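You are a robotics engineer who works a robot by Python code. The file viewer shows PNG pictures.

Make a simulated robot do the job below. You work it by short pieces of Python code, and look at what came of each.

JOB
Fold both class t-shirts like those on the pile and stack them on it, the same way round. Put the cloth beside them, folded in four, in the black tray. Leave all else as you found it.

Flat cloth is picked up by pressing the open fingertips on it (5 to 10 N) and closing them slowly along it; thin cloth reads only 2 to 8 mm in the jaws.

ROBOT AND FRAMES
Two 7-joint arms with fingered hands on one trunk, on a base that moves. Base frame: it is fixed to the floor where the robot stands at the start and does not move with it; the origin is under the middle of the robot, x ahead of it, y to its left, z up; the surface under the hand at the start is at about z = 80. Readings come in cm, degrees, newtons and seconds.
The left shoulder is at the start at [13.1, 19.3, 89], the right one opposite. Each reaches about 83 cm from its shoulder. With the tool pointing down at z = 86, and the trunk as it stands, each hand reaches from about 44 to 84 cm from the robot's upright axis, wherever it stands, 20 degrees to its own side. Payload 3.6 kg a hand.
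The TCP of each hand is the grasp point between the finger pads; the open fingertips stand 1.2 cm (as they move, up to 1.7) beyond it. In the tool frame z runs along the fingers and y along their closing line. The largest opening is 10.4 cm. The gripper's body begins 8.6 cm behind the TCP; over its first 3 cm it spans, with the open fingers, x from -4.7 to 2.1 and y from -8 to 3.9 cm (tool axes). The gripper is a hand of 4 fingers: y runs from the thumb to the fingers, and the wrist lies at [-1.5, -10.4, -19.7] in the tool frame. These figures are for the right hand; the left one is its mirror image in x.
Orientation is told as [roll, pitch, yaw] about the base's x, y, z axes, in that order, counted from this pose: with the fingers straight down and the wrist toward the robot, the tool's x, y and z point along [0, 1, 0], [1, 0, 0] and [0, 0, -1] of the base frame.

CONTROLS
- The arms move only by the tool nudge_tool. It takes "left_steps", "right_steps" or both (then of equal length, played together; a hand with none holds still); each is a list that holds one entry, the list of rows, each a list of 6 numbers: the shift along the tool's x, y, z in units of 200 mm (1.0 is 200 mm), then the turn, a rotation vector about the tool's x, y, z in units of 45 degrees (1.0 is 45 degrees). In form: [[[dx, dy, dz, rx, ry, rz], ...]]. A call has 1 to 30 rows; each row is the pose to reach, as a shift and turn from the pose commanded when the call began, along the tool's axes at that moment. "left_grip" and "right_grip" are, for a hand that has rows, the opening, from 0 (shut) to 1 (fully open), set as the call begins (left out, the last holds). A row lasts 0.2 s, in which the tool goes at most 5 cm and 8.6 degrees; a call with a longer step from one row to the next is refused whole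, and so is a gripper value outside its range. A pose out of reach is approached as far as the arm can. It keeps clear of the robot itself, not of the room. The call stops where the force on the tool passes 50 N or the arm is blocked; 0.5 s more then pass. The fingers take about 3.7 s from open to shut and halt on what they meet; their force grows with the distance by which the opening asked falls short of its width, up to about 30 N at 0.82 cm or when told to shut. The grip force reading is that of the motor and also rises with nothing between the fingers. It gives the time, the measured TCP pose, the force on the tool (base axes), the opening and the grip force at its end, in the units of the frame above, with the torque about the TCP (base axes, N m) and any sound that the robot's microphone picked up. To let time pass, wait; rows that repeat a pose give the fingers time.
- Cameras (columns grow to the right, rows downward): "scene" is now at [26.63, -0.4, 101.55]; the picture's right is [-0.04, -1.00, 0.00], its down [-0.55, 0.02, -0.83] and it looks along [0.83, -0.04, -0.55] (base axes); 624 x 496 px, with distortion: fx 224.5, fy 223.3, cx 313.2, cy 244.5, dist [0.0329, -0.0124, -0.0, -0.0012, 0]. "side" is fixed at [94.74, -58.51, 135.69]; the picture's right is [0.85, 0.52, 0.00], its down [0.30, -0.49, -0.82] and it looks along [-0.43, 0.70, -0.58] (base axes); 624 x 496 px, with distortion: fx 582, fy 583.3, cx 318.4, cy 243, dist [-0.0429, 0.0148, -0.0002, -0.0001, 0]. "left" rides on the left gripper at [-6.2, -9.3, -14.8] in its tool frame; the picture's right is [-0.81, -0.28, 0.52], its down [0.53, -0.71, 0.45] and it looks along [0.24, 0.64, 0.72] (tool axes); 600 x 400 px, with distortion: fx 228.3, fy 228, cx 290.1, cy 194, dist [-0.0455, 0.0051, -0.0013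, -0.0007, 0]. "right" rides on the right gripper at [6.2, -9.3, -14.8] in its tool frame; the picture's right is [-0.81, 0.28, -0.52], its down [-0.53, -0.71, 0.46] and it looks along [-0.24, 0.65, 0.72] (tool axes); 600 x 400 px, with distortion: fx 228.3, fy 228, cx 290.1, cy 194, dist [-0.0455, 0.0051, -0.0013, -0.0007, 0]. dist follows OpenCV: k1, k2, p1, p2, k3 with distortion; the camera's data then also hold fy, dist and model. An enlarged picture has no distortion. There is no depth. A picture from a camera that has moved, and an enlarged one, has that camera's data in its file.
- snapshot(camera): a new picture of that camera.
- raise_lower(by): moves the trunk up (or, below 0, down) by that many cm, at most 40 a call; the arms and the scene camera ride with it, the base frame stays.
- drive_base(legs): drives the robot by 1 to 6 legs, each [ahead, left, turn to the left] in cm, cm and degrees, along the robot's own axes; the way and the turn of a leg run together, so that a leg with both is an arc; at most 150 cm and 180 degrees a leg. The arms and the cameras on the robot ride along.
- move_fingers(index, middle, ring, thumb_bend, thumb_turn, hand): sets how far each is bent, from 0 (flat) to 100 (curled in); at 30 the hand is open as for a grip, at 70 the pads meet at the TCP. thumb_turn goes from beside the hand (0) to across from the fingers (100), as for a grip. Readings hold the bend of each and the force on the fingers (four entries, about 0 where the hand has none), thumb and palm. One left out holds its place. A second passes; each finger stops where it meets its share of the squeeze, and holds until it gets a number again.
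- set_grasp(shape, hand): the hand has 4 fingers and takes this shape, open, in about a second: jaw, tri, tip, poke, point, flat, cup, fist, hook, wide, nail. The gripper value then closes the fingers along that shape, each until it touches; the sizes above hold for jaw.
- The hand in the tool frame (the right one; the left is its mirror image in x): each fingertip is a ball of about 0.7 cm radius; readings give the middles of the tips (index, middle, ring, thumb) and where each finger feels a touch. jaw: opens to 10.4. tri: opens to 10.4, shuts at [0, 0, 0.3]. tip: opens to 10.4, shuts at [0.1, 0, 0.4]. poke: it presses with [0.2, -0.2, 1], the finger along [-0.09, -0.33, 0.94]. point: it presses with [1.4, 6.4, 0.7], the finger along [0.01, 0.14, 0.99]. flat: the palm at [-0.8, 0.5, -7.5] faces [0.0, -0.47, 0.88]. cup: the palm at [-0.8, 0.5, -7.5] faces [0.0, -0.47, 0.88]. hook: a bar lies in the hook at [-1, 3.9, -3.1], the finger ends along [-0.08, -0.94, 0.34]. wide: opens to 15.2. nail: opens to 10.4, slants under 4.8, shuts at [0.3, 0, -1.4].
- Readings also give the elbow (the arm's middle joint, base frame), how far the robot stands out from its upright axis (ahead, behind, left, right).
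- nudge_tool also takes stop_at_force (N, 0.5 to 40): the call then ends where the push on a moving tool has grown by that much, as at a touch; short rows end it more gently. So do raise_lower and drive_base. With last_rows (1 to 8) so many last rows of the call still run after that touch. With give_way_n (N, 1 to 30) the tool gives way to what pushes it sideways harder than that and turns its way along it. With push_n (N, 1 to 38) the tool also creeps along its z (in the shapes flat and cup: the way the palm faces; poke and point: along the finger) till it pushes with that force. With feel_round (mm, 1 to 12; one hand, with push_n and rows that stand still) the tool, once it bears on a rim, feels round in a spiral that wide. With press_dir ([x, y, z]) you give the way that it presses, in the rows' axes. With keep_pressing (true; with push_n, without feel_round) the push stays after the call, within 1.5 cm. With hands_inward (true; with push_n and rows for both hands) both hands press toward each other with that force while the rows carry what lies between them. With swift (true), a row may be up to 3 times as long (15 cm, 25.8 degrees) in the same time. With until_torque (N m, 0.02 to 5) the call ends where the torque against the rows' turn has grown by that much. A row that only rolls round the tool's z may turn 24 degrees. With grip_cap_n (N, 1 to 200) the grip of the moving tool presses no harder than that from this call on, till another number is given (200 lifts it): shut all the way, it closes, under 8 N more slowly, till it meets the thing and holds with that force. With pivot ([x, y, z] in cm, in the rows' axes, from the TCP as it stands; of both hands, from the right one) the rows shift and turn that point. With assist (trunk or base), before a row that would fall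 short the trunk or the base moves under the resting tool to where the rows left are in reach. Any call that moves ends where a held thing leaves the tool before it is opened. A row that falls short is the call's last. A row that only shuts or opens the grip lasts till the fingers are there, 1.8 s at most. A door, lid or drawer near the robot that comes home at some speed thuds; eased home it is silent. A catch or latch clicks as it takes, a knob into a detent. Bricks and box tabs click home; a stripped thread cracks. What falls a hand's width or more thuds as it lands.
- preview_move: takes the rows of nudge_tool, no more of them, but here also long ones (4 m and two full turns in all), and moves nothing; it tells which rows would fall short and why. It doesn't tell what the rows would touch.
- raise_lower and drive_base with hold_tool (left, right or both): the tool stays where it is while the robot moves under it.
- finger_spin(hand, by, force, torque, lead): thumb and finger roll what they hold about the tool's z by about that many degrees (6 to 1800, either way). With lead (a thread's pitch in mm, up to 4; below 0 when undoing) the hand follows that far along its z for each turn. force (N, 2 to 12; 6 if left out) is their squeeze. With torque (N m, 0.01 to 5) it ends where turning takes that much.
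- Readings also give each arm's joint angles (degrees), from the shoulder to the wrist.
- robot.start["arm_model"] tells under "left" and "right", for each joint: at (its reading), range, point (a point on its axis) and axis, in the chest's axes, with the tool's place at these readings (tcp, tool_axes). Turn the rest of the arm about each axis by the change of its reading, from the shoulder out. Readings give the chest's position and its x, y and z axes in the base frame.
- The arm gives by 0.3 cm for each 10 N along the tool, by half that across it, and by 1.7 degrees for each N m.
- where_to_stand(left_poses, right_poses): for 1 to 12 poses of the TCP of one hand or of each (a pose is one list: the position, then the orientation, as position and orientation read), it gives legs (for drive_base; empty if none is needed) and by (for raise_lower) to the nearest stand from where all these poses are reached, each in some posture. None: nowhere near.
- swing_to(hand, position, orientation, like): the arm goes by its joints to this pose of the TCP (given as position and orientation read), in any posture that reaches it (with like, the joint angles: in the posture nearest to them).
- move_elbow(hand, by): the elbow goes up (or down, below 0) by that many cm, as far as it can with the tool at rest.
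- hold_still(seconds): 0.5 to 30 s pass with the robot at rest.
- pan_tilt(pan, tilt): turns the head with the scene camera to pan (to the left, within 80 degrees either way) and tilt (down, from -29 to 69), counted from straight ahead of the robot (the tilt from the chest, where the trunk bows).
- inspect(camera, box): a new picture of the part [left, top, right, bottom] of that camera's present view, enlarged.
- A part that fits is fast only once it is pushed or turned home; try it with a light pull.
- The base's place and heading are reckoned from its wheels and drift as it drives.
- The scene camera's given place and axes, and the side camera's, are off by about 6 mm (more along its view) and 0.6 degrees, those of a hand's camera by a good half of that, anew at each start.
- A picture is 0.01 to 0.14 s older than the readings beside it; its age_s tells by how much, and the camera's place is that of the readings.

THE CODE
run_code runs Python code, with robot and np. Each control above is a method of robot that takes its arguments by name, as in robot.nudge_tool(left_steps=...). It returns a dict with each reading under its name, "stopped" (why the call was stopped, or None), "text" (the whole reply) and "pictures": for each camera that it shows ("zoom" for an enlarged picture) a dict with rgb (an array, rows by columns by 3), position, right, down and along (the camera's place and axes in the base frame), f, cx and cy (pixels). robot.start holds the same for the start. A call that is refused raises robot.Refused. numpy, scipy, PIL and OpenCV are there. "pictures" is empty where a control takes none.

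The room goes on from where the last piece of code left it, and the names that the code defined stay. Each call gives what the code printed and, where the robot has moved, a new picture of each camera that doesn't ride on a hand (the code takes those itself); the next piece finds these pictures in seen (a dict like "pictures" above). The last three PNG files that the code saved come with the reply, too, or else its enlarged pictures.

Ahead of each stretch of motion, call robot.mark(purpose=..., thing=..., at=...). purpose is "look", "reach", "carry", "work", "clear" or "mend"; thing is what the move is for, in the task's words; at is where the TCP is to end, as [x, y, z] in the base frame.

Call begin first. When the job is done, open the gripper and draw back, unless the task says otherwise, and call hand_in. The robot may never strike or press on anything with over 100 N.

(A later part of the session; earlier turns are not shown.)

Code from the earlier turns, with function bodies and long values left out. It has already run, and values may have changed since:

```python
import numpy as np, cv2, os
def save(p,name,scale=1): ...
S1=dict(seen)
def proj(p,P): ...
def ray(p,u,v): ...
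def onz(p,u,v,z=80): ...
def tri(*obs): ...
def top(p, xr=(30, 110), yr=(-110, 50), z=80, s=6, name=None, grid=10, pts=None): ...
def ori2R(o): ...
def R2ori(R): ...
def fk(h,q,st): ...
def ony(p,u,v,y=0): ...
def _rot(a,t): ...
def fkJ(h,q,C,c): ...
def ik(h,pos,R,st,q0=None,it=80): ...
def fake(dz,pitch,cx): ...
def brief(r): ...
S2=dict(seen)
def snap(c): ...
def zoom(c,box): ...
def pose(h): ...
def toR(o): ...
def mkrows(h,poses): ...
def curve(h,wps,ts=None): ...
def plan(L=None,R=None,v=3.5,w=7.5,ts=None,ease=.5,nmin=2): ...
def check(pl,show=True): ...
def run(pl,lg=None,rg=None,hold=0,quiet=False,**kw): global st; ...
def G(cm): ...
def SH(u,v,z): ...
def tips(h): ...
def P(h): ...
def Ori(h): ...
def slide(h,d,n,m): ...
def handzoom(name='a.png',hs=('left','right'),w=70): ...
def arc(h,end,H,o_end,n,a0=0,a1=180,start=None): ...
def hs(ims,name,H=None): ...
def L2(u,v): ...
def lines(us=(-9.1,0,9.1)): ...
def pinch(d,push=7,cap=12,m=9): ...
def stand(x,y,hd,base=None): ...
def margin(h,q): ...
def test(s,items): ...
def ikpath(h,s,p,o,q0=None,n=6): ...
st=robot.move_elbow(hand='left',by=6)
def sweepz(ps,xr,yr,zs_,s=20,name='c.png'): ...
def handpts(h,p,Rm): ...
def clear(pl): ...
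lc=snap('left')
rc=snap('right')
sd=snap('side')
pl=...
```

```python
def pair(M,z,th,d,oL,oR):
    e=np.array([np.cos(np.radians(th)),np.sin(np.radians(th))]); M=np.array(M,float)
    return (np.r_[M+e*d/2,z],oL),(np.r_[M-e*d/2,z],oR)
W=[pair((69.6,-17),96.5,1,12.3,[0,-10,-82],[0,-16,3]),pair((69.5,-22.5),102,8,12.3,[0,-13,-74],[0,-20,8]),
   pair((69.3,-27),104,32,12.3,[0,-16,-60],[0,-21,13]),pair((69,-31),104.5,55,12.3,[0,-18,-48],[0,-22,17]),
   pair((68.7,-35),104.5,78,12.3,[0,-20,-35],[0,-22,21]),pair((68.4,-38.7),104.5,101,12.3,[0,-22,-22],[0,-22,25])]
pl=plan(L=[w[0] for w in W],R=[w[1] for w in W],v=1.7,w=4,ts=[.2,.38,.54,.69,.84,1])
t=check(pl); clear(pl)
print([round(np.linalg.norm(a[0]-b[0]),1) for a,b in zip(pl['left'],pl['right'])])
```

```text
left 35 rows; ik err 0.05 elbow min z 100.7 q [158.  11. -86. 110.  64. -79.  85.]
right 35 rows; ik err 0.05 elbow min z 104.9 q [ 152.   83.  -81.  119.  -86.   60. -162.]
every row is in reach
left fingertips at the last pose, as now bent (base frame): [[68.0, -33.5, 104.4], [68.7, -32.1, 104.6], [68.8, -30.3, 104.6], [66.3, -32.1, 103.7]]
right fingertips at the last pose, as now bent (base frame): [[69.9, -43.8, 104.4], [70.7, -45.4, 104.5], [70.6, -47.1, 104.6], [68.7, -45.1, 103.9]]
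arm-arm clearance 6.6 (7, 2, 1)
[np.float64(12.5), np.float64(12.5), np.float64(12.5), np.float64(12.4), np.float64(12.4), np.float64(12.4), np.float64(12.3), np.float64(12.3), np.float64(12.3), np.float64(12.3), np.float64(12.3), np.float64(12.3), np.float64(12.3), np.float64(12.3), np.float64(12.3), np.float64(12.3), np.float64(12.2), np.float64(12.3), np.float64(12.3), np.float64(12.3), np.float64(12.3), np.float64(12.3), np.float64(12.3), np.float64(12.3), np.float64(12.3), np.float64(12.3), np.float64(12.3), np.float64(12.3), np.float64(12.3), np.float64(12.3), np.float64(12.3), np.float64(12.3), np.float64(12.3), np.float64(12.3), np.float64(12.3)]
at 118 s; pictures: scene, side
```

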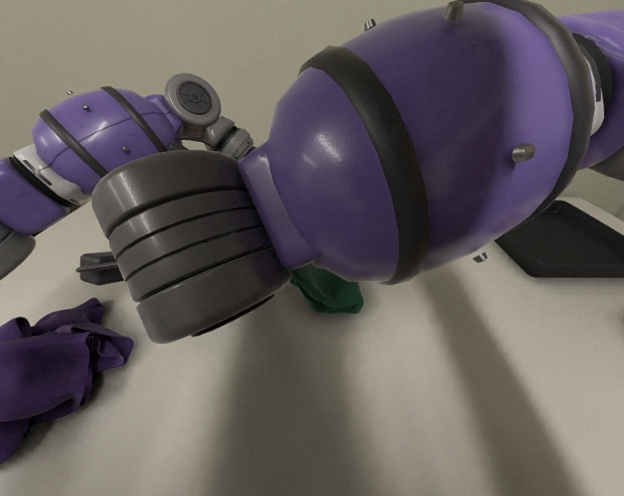

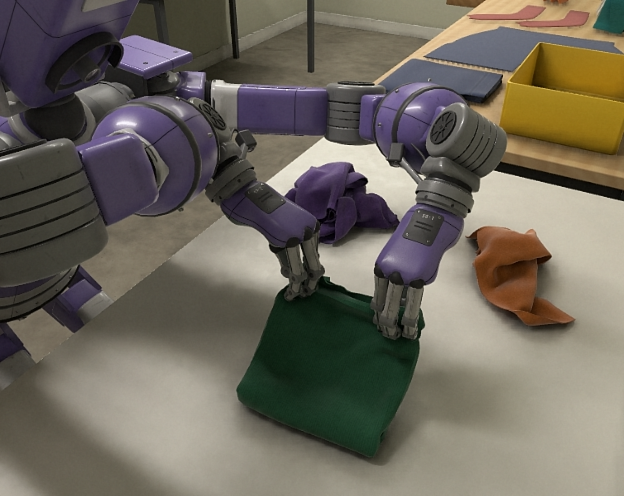

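```python
robot.mark(purpose='carry',thing='folded green t-shirt',at=[67.2,-32.7,104.5])
run(pl); print(st['stands out'])
hs([snap('left'),snap('right')],'a.png')
save(zoom('scene',[280,80,560,330]),'b.png',1.3)
```

```text
{'clock': 126.2, 'stopped': None, 'robot x, y, heading': [18.22, -18.68, 0.3], 'chest position': [26.43, -18.36, 102.93]}
left pos [67.3, -32.68, 104.46] ori [0.2, -21.8, -22.2] F [0.8, -0.9, -0.2] open 0.68 gf 14.1 ff [0.0, 0.1, 0.0, 0.1, 0.0, 0.0] elb [55.8, 3.6, 115.8]
right pos [69.6, -44.68, 104.52] ori [0.2, -21.8, 24.7] F [-0.5, 1.3, 0.1] open 0.0 gf 14.1 ff [0.0, 0.0, 0.0, 0.0, 0.1, 0.0] elb [34.8, -68.1, 104.2]
[55.0, 29.0, 28.0, 57.0]
at 127 s; pictures: scene, side, a.png, b.png
```

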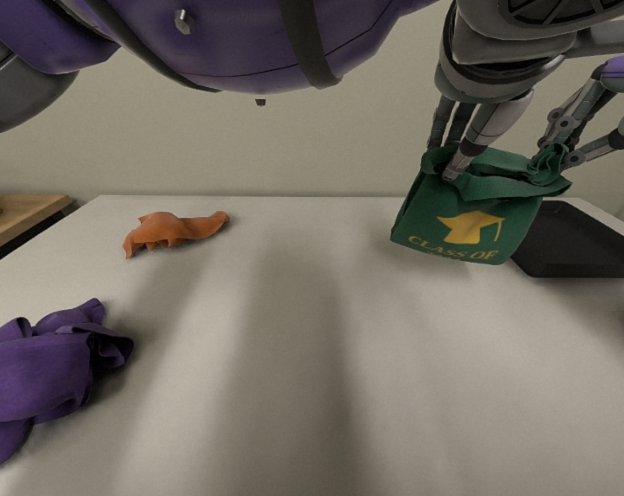

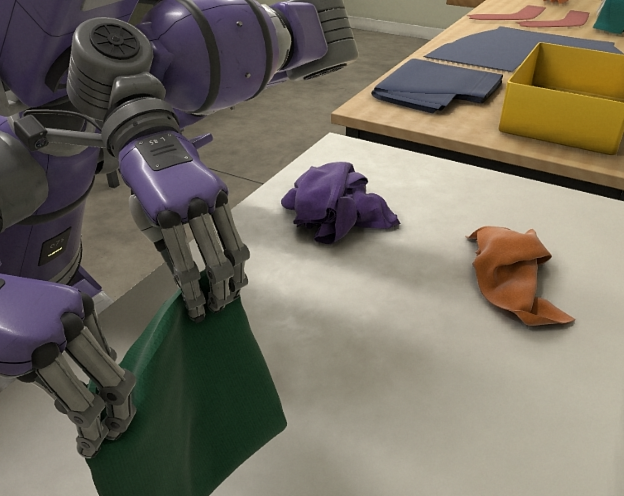

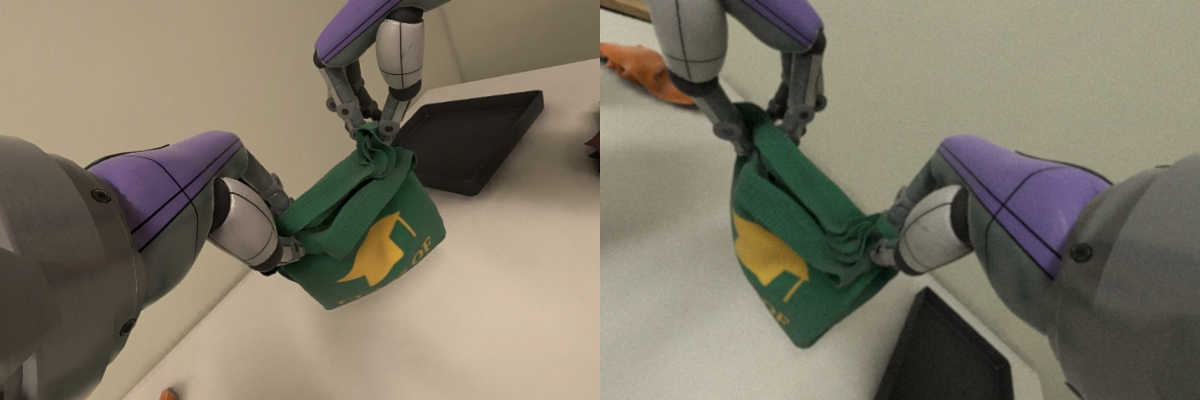

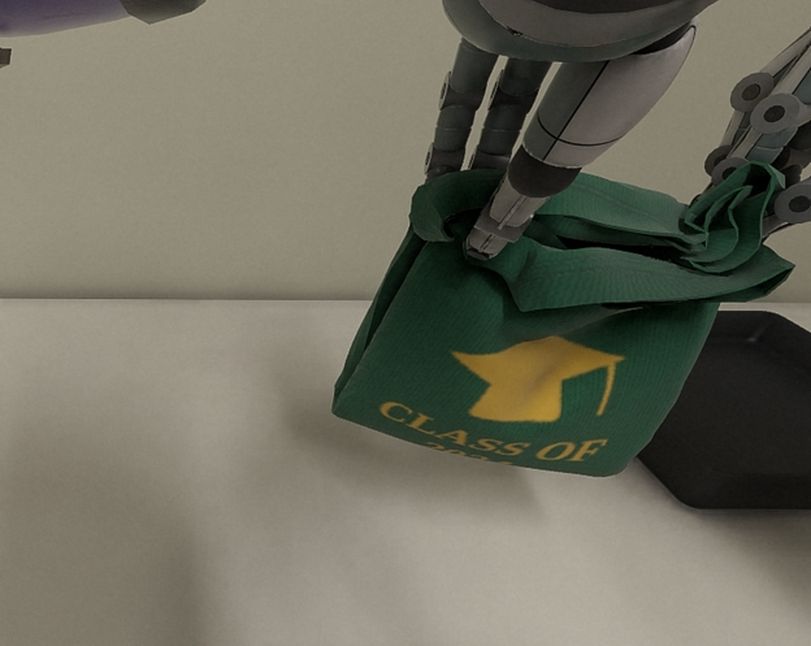

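```python
s2=S2['scene']
print([onz(s2,u,v,0).round(0) for u,v in ((352,338),(415,374),(425,384),(470,412))])
def elbow_family(h,p,Rm,s,q0):
    C=np.array(s['chest axes']).T; c=np.array(s['chest position'],float); out=[]
    q00,e,_=ik(h,np.array(p,float),toR(Rm),s,q0)
    for sg in (1,-1):
        q=q00.copy(); prev=None
        for k in range(14):
            x,_,Pp,J=fkJ(h,q,C,c); n=np.linalg.svd(J)[2][-1]
            if prev is None:
                dz=fkJ(h,q+n,C,c)[2][3][2]-Pp[3][2]; n=n*np.sign(dz)*sg
            elif n@prev<0: n=-n
            prev=n; q,e,Pp=ik(h,np.array(p,float),toR(Rm),s,q+n*8)
            if e>.2 or margin(h,q)<.5: break
            out.append((Pp[3].round(0).tolist(),int(margin(h,q))))
    return sorted(out,key=lambda a:a[0][2])
e1=np.array([.982,.191]); C0=np.array([55.3,-78.3])
for s_ in [(-3,-55,0),(-3,-60,0)]:
  s=stand(*s_)
  for a,z,pt in ((-10,103,-22),(7,85,-5),(12,86,0)):
    l,r_=pair(C0+a*e1,z,101,12.3,[0,pt,-25],[0,pt,15])
    q,e,Pp=ik('left',l[0],ori2R(l[1]),s); print(s_,a,'left',round(e,1),int(margin('left',q)),Pp[3].round(0))
    q,e,Pp=ik('right',r_[0],ori2R(r_[1]),s); print('  right',round(e,1),q.round(0),Pp[3].round(0),elbow_family('right',r_[0],r_[1],s,q)[::3])
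sc=snap('scene'); sd=snap('side'); lc=snap('left')
print(tri((sc,391,239),(sd,286,426),(lc,329,309)), tri((sc,498,264),(lc,445,235),(snap('right'),207,347)))
hs([S1['scene']['rgb'][:400,400:],s2['rgb'][:400,400:]],'a.png',H=800)
```

```text
[array([  68., -115.,    0.]), array([  33., -120.,   -0.]), array([  27., -119.,    0.]), array([   9., -121.,    0.])]
(-3, -55, 0) -10 left 0.0 17 [ 35. -37. 116.]
  right 0.0 [ 138.   91.  -68.  123.  -92.   62. -157.] [   9. -105.  103.] [([9.0, -105.0, 103.0], 14), ([9.0, -105.0, 103.0], 14), ([9.0, -105.0, 103.0], 14), ([9.0, -105.0, 103.0], 3), ([9.0, -105.0, 104.0], 14), ([8.0, -105.0, 105.0], 14), ([5.0, -104.0, 111.0], 13)]
(-3, -55, 0) 7 left 0.0 22 [ 38. -38. 104.]
  right 0.0 [ 124.   59.  -82.   88. -104.   55. -162.] [ 26. -99. 101.] [([27.0, -97.0, 93.0], 1), ([26.0, -98.0, 97.0], 5), ([26.0, -99.0, 100.0], 8), ([25.0, -99.0, 104.0], 11), ([25.0, -98.0, 108.0], 11), ([26.0, -97.0, 111.0], 10)]
(-3, -55, 0) 12 left 0.0 13 [ 37. -43. 104.]
  right 0.0 [ 129.   45.  -85.   67.  -96.   59. -172.] [ 31. -94. 103.] []
(-3, -60, 0) -10 left 0.0 18 [ 35. -37. 115.]
  right 0.0 [ 139.   85.  -68.  129.  -98.   65. -146.] [  12. -110.  104.] [([23.0, -104.0, 92.0], 15), ([18.0, -108.0, 97.0], 15), ([15.0, -109.0, 100.0], 15), ([13.0, -110.0, 102.0], 15), ([13.0, -110.0, 103.0], 15), ([12.0, -110.0, 104.0], 15), ([11.0, -110.0, 105.0], 3)]
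(-3, -60, 0) 7 left 0.0 32 [ 38. -38. 104.]
  right 0.0 [ 124.   54.  -82.   92. -109.   57. -153.] [  27. -103.  101.] [([29.0, -97.0, 88.0], 1), ([28.0, -100.0, 92.0], 8), ([28.0, -102.0, 96.0], 13), ([27.0, -102.0, 100.0], 17), ([27.0, -103.0, 105.0], 21), ([27.0, -102.0, 108.0], 21), ([27.0, -100.0, 112.0], 10)]
(-3, -60, 0) 12 left 0.0 24 [ 38. -42. 104.]
  right 0.0 [ 127.   41.  -82.   71. -102.   62. -164.] [ 32. -97. 102.] [([33.0, -95.0, 95.0], 0), ([33.0, -97.0, 99.0], 5), ([32.0, -98.0, 103.0], 8), ([32.0, -97.0, 107.0], 8), ([32.0, -96.0, 110.0], 7), ([32.0, -94.0, 113.0], 3)]
(array([ 72.92, -29.58,  88.42]), [0.33, 0.25, 0.23]) (array([ 68.69, -46.6 ,  87.26]), [0.1, 0.1, 0.13])
at 128 s; pictures: a.png
```

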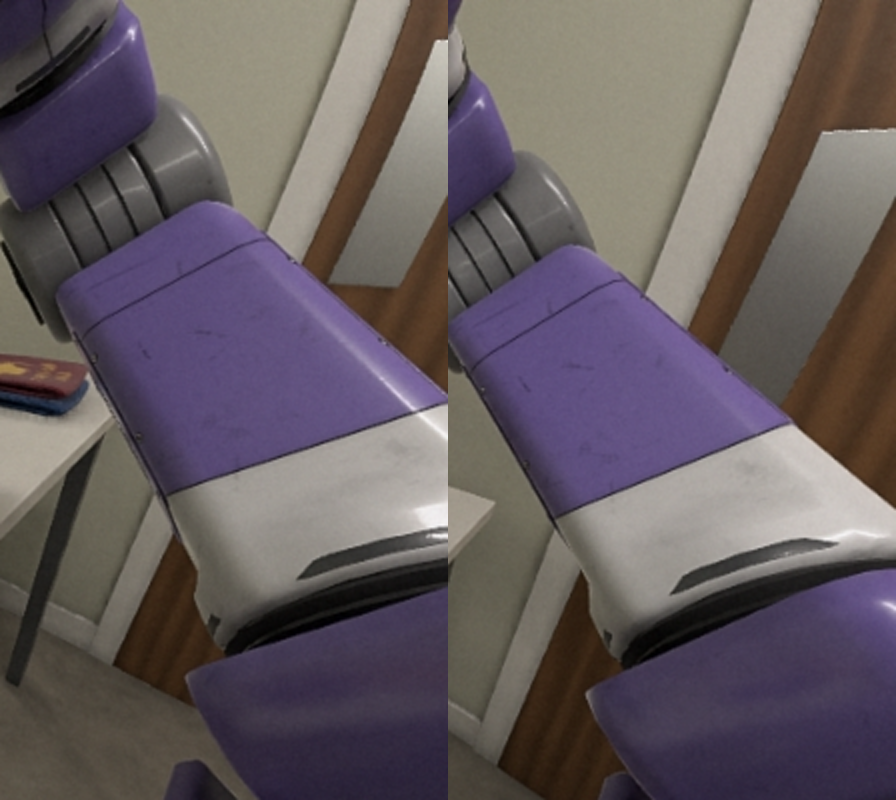

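```python
robot.mark(purpose='carry',thing='folded green t-shirt',at=[46,-69,104.5])
st=robot.drive_base(legs=[[-21.4,-36,0]]); brief(st)
st=robot.pan_tilt(pan=-28,tilt=42)
sc=snap('scene'); lc=snap('left'); rc=snap('right')
hs([lc,rc],'a.png')
hs([top(p,xr=(35,75),yr=(-95,-60),z=82.6,s=14,grid=5) for p in (sc,lc,rc)],'b.png')
```

```text
{'clock': 132.3, 'stopped': None, 'robot x, y, heading': [-2.37, -54.84, 0.6], 'chest position': [5.67, -54.85, 102.93]}
left pos [46.51, -69.06, 104.43] ori [0.2, -21.8, -22.1] F [1.0, -0.8, -0.2] open 0.68 gf 14.1 ff [0.1, 0.0, 0.0, 0.0, 0.1, 0.0] elb [35.0, -32.8, 115.8]
right pos [48.86, -81.09, 104.52] ori [0.1, -21.8, 24.8] F [-0.6, 1.3, 0.1] open 0.0 gf 14.2 ff [0.0, 0.0, 0.0, 0.0, 0.0, 0.0] elb [14.1, -104.6, 104.2]
at 134 s; pictures: scene, side, a.png, b.png
```

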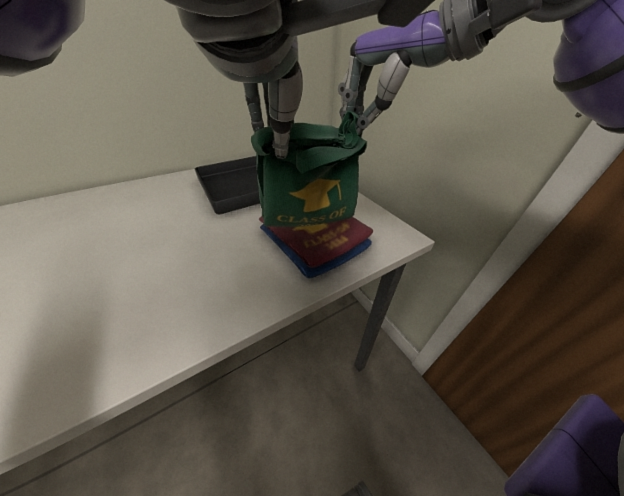

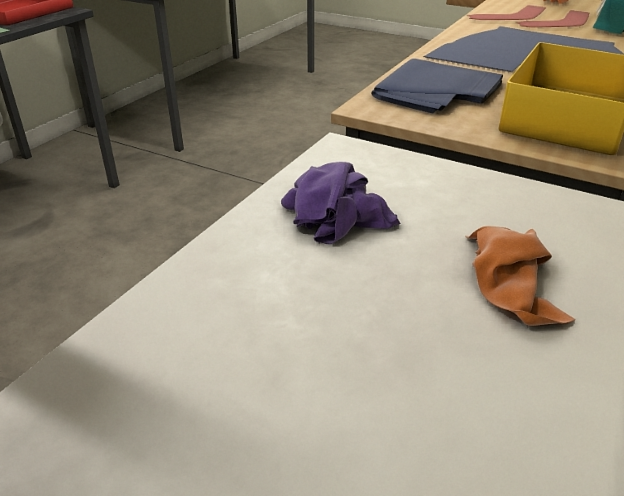

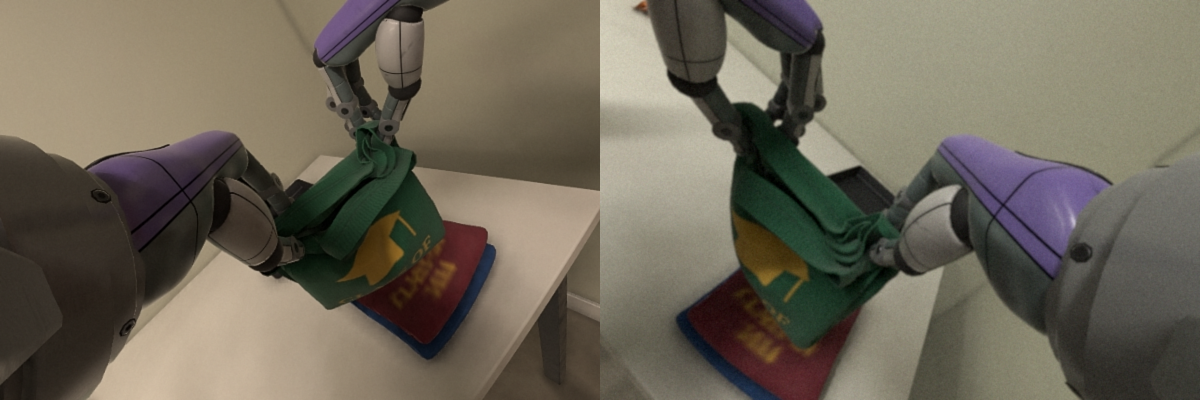

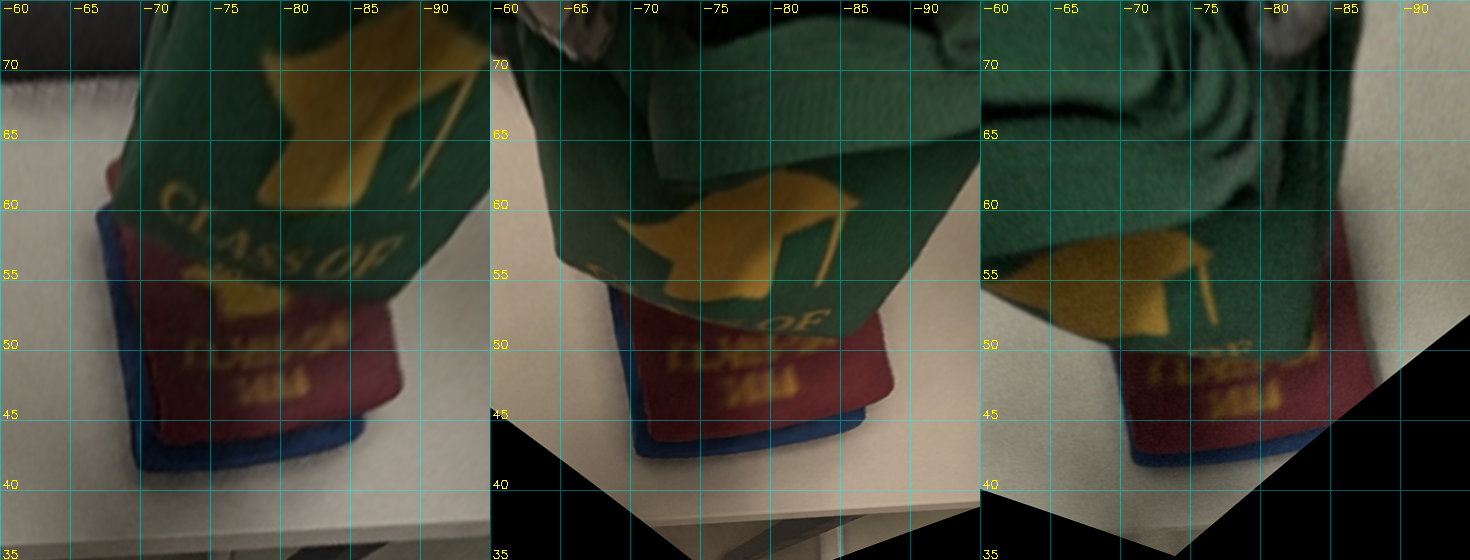

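```python
robot.mark(purpose='carry',thing='folded green t-shirt',at=[38.6,-75.2,101])
st=robot.drive_base(legs=[[-5,0,0]]); brief(st)
F0=np.array([44.3,-79.7])
l,r_=pair((41.2,-80.7),101.2,115,12.3,[0,-18,-18],[0,-18,24])
pl=plan(L=[l],R=[r_],v=1.0,w=3)
t=check(pl); clear(pl)
l2,r2=pair(F0+16.6*e1,85.3,102,12.3,[0,-5,-28],[0,-5,12])
l3,r3=pair(F0+22*e1,85.3,102,13,[0,0,-28],[0,0,10])
print(test(st,[('left',)+l2,('right',)+r2,('left',)+l3,('right',)+r3]))
```

```text
{'clock': 135.3, 'stopped': None, 'robot x, y, heading': [-7.25, -54.91, 0.3], 'chest position': [0.68, -54.91, 102.93]}
left pos [41.58, -69.0, 104.39] ori [0.2, -21.8, -21.9] F [1.0, -0.7, -0.7] open 0.68 gf 14.5 ff [0.0, 0.1, 0.0, 0.1, 0.0, 0.0] elb [29.9, -32.8, 115.8]
right pos [43.97, -81.01, 104.5] ori [0.1, -21.8, 25.0] F [-0.4, 1.1, 0.2] open 0.0 gf 13.8 ff [0.0, 0.0, 0.0, 0.1, 0.1, 0.0] elb [9.3, -104.6, 104.2]
left 10 rows; ik err 0.01 elbow min z 115.7 q [153.  -4. -83. 102.  62. -89.  90.]
right 10 rows; ik err 0.05 elbow min z 103.4 q [ 136.   88.  -69.  115.  -83.   62. -172.]
every row is in reach
left fingertips at the last pose, as now bent (base frame): [[39.3, -76.0, 101.0], [40.2, -74.5, 101.3], [40.1, -72.7, 101.3], [37.7, -74.5, 100.6]]
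right fingertips at the last pose, as now bent (base frame): [[44.2, -85.4, 100.9], [45.0, -86.9, 101.1], [44.9, -88.7, 101.2], [43.0, -86.5, 100.5]]
arm-arm clearance 5.7 (9, 6, 6)
[(np.float64(0.0), 19, [33.0, -40.0, 99.0]), (np.float64(0.0), 9, [24.0, -97.0, 100.0]), (np.float64(1.0), 0, [30.0, -50.0, 104.0]), (np.float64(0.0), 0, [29.0, -91.0, 101.0])]
at 135 s; pictures: scene, side
```

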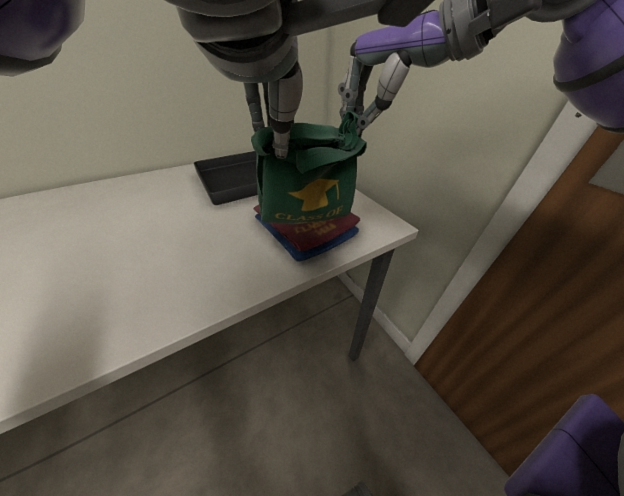

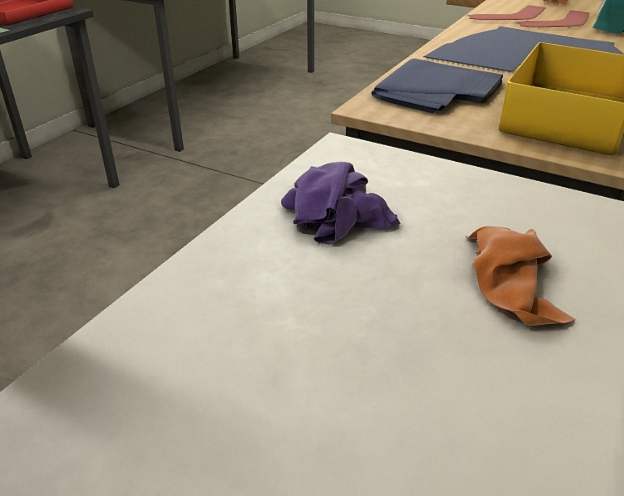

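```python
l,r_=pair((41.2,-80.7),101.2,115,12.2,[0,-18,-16],[0,-18,21])
pl=plan(L=[l],R=[r_],v=1.0,w=3); clear(pl)
run(pl); print(st['stands out'])
sc=snap('scene'); lc=snap('left'); rc=snap('right')
hs([lc,rc],'a.png')
hs([top(p,xr=(32,62),yr=(-95,-62),z=83.5,s=15,grid=5) for p in (sc,lc,rc)],'b.png')
save(zoom('scene',[250,110,430,290]),'c.png',1.3)
```

```text
arm-arm clearance 4.5 (9, 6, 6)
{'clock': 140.5, 'stopped': None, 'robot x, y, heading': [-7.27, -54.91, 0.3], 'chest position': [0.63, -54.9, 102.95]}
left pos [38.61, -75.17, 101.26] ori [0.0, -18.1, -16.0] F [2.0, -0.9, -0.6] open 0.57 gf 13.7 ff [0.1, 0.0, 0.1, 0.0, 0.1, 0.0] elb [29.4, -41.0, 115.9]
right pos [43.66, -86.16, 101.21] ori [0.2, -18.2, 20.9] F [-1.4, 1.6, 0.0] open 0.0 gf 13.9 ff [0.0, 0.0, 0.1, 0.0, 0.0, 0.1] elb [6.4, -105.2, 103.4]
[55.0, 29.0, 26.0, 57.0]
at 141 s; pictures: scene, side, a.png, b.png, c.png
```

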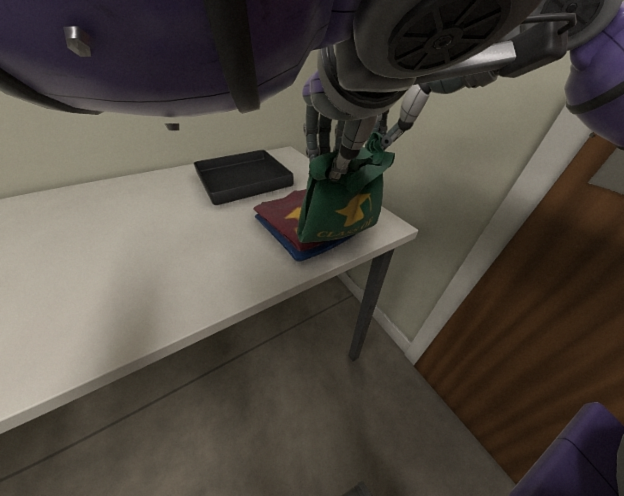

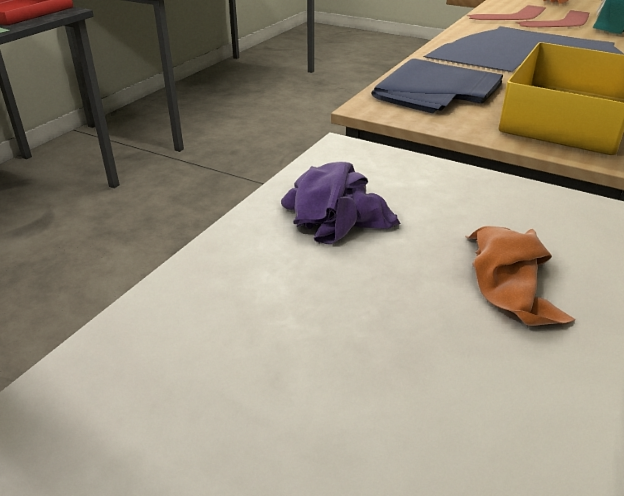

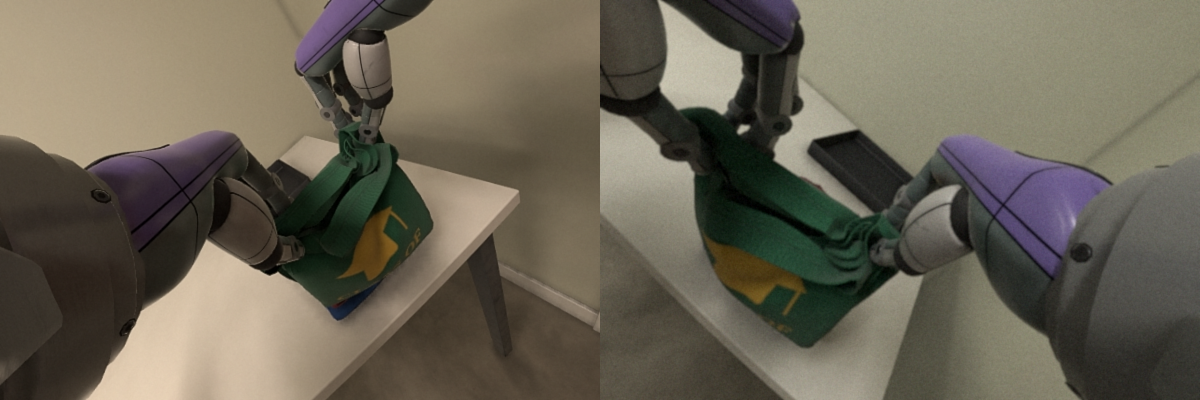

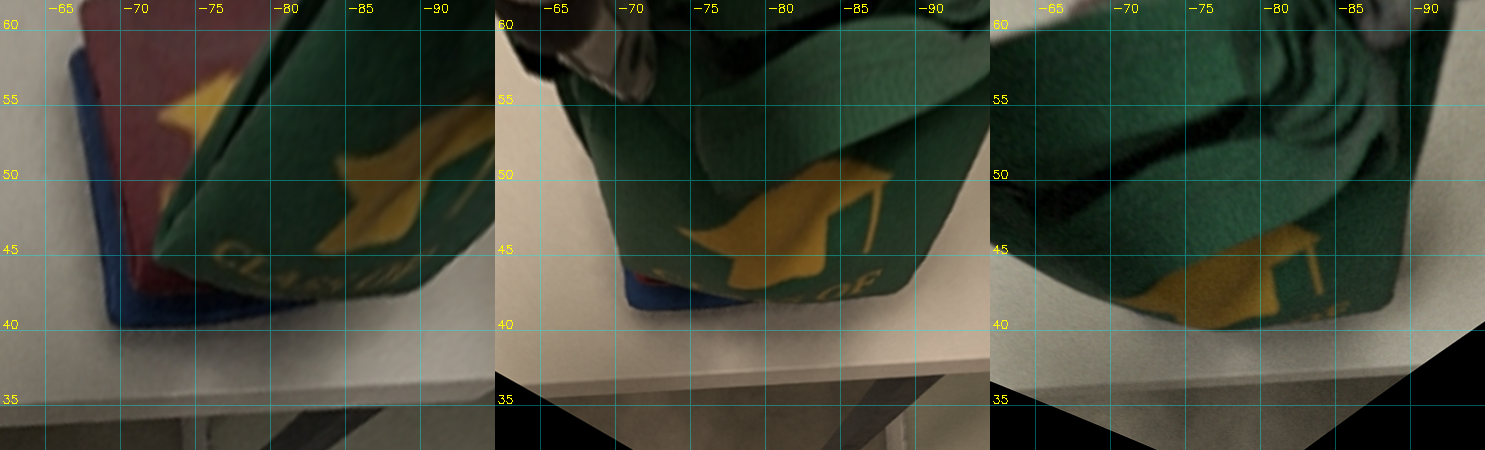

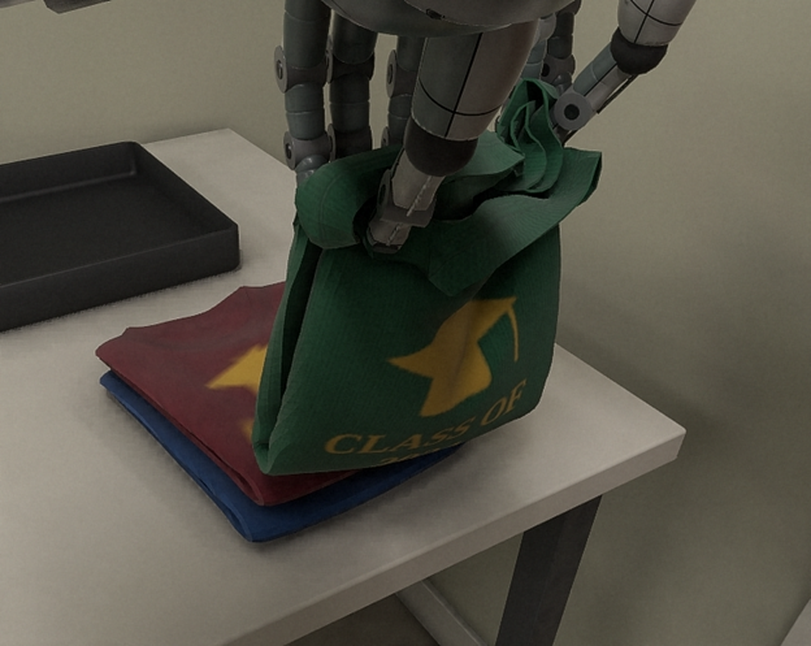

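```python
W=[pair(F0+a*e1,z,th,11.9,[0,pt,yl],[0,pt,yr]) for a,z,th,pt,yl,yr in ((1.2,99.8,112,-16,-18,19),(6.5,97,106,-12,-22,16),(11.5,92.6,102,-8,-25,13),(15,88.3,101,-5,-27,11),(16.6,85.8,101,-3,-28,10))]
pl=plan(L=[w[0] for w in W],R=[w[1] for w in W],v=1.4,w=4); check(pl); clear(pl)
robot.mark(purpose='carry',thing='folded green t-shirt, onto the pile',at=W[-1][0][0].round(1).tolist())
run(pl)
sc=snap('scene'); lc=snap('left'); rc=snap('right')
hs([lc,rc],'a.png')
hs([top(p,xr=(35,72),yr=(-95,-62),z=84,s=15,grid=5) for p in (sc,lc,rc)],'b.png')
save(zoom('scene',[230,150,390,275]),'c.png',1.5)
```

```text
left 25 rows; ik err 0.03 elbow min z 103.9 q [131.  -5. -90.  55.  70. -58.  38.]
right 25 rows; ik err 0.02 elbow min z 101.3 q [ 125.   52.  -80.   80. -106.   60. -159.]
every row is in reach
left fingertips at the last pose, as now bent (base frame): [[60.0, -71.7, 85.3], [61.1, -70.3, 85.5], [61.3, -68.5, 85.7], [58.6, -69.9, 85.4]]
right fingertips at the last pose, as now bent (base frame): [[62.3, -81.8, 85.3], [62.8, -83.4, 85.4], [62.2, -85.1, 85.8], [60.8, -82.6, 85.3]]
arm-arm clearance 2.5 (24, 6, 6)
{'clock': 146.1, 'stopped': None, 'robot x, y, heading': [-7.28, -54.91, 0.3], 'chest position': [0.43, -54.89, 102.88]}
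left pos [59.08, -70.82, 86.37] ori [0.0, -3.0, -28.1] F [-1.9, -1.4, 10.8] open 0.48 gf 14.1 ff [0.0, 0.1, 0.0, 0.0, 0.1, 0.0] elb [32.9, -40.7, 103.8]
right pos [61.6, -82.5, 86.26] ori [-0.3, -2.9, 9.8] F [-3.9, -0.2, 9.1] open 0.0 gf 14.3 ff [0.0, 0.1, 0.0, 0.1, 0.1, 0.0] elb [24.2, -96.7, 101.4]
at 147 s; pictures: scene, side, a.png, b.png, c.png
```

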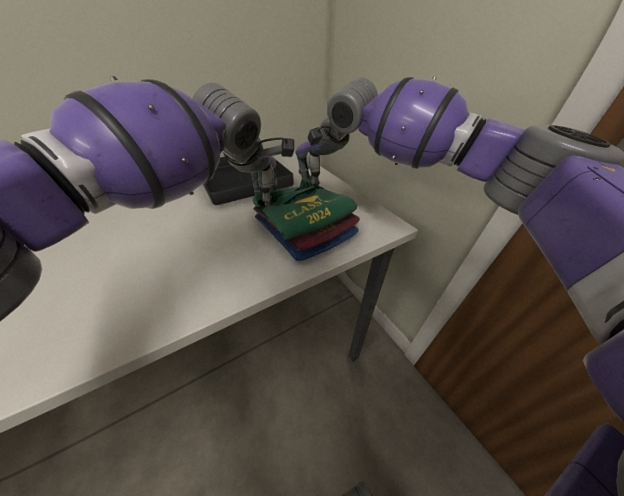

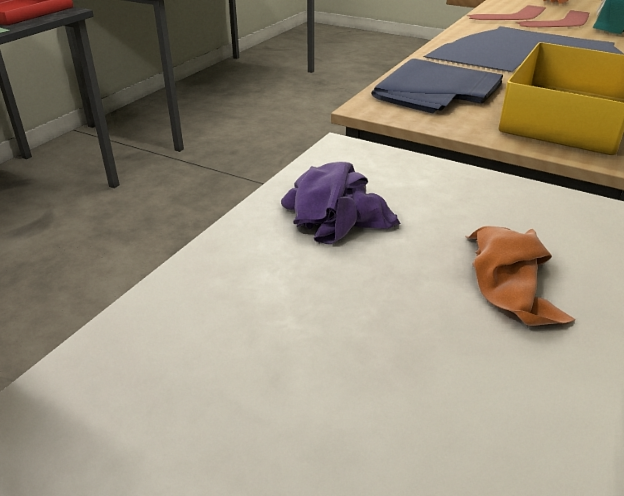

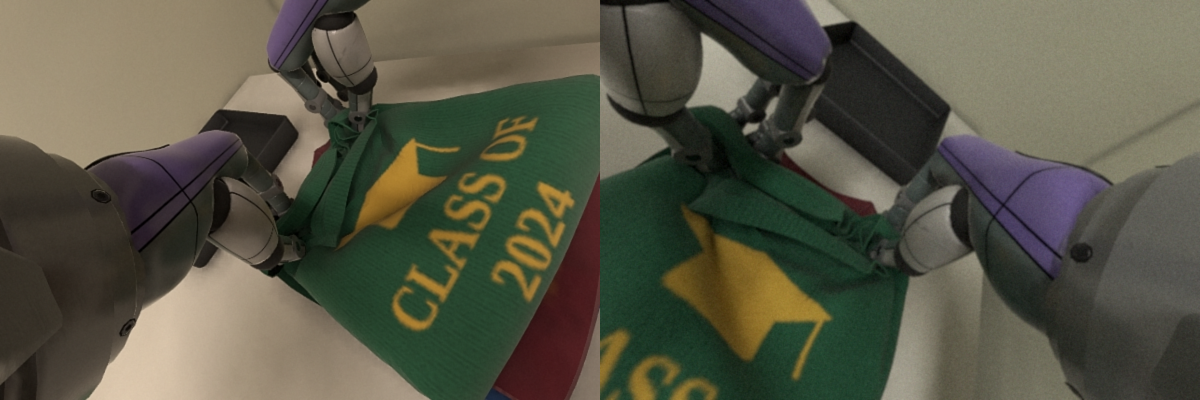

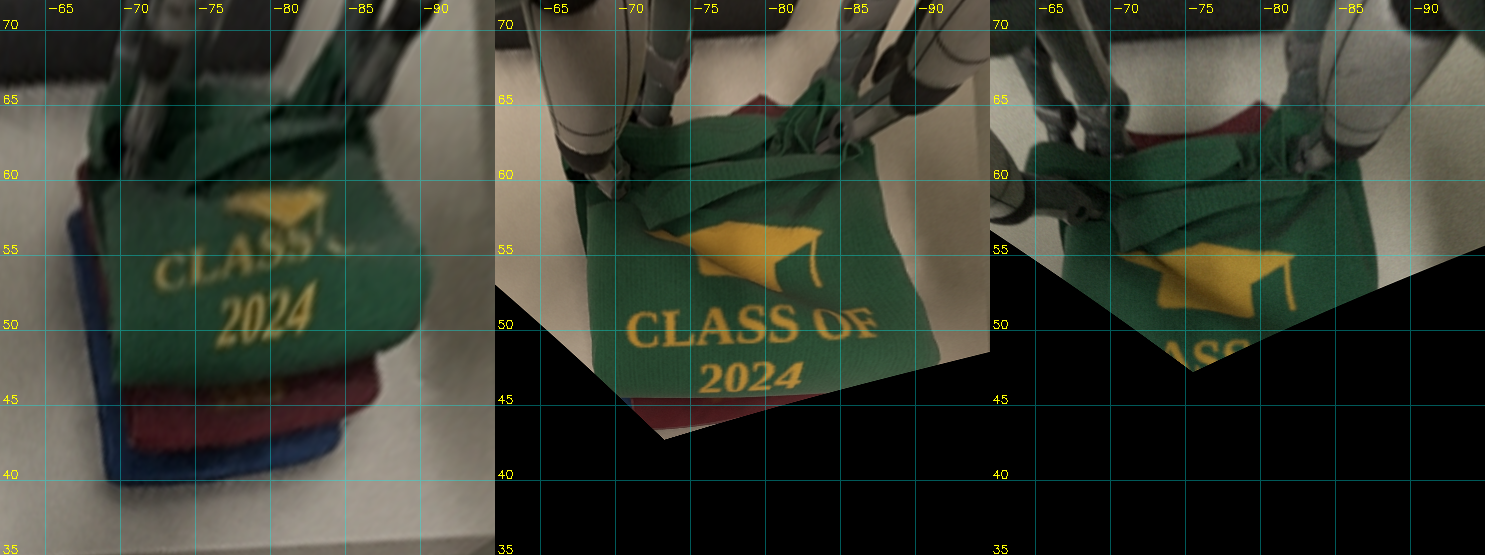

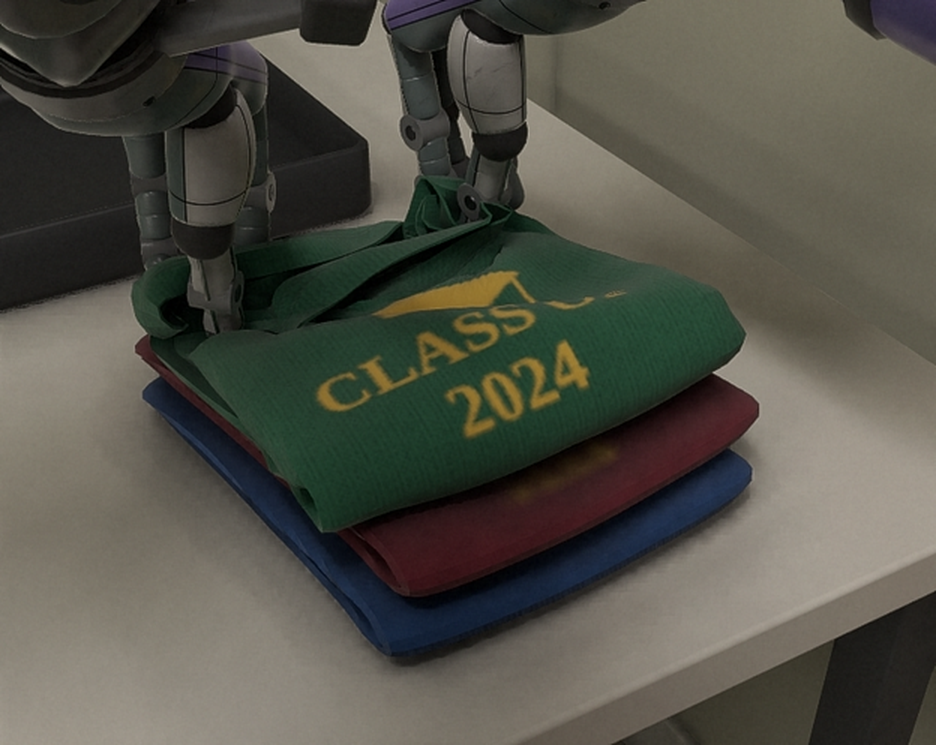

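```python
robot.mark(purpose='clear',thing='folded green t-shirt',at=[65,-69,93])
e2=np.array([-.191,.982]); E1=np.r_[e1,0]; E2=np.r_[e2,0]
pL,pR=P('left'),P('right')
pl=plan(L=[(pL+[0,0,1.0],[0,-5,-27])],R=[(pR+[0,0,1.0],[0,-5,9])],v=.35,w=2.5)
run(pl,lg=G(3),rg=G(3),quiet=True)
pl=plan(L=[(pL+4*E1+.5*E2+[0,0,.3],[0,-9,-25]),(pL+7*E1+1*E2+[0,0,.8],[0,-14,-25]),(pL+6*E1+5*E2+[0,0,8],[0,-14,-25])],
        R=[(pR+4*E1-.5*E2+[0,0,.3],[0,-9,9]),(pR+7*E1-1*E2+[0,0,.8],[0,-14,8]),(pR+5*E1-2*E2+[0,0,8],[0,-14,8])],v=1.2,w=4)
check(pl); clear(pl); run(pl)
sc=snap('scene'); lc=snap('left'); rc=snap('right')
hs([lc,rc],'a.png')
hs([top(p,xr=(35,72),yr=(-95,-62),z=85,s=15,grid=5) for p in (sc,lc,rc)],'b.png')
save(zoom('scene',[240,160,380,270]),'c.png',1.5)
```

```text
left 19 rows; ik err 0.03 elbow min z 102.9 q [136.   6. -86.  62.  66. -55.  39.]
right 19 rows; ik err 0.02 elbow min z 100.6 q [ 130.   48.  -77.   71. -107.   56. -163.]
every row is in reach
left fingertips at the last pose, as now bent (base frame): [[65.8, -66.3, 94.5], [66.5, -64.7, 94.5], [67.0, -63.1, 94.9], [61.8, -63.7, 93.4]]
right fingertips at the last pose, as now bent (base frame): [[69.0, -82.6, 94.3], [69.2, -84.3, 94.3], [69.4, -86.0, 94.7], [64.3, -83.9, 93.2]]
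arm-arm clearance 2.7 (0, 6, 6)
{'clock': 151.3, 'stopped': 'stopped in row 12 (right hand): the held thing left the tool; the commanded pose is now the measured one', 'robot x, y, heading': [-7.27, -54.91, 0.3], 'chest position': [0.62, -54.91, 102.92]}
left pos [65.65, -67.44, 88.51] ori [0.1, -14.0, -25.1] F [-0.1, 0.2, -0.2] open 2.2 gf 0.9 ff [0.0, 0.0, 0.1, 0.0, 0.0, 0.0] elb [33.2, -38.6, 103.6]
right pos [68.53, -82.3, 88.13] ori [0.1, -13.8, 7.8] F [-0.1, 0.2, -0.1] open 2.88 gf 0.1 ff [0.0, 0.1, 0.0, 0.0, 0.0, 0.0] elb [26.6, -94.1, 101.0]
at 151 s; pictures: scene, side, a.png, b.png, c.png
```

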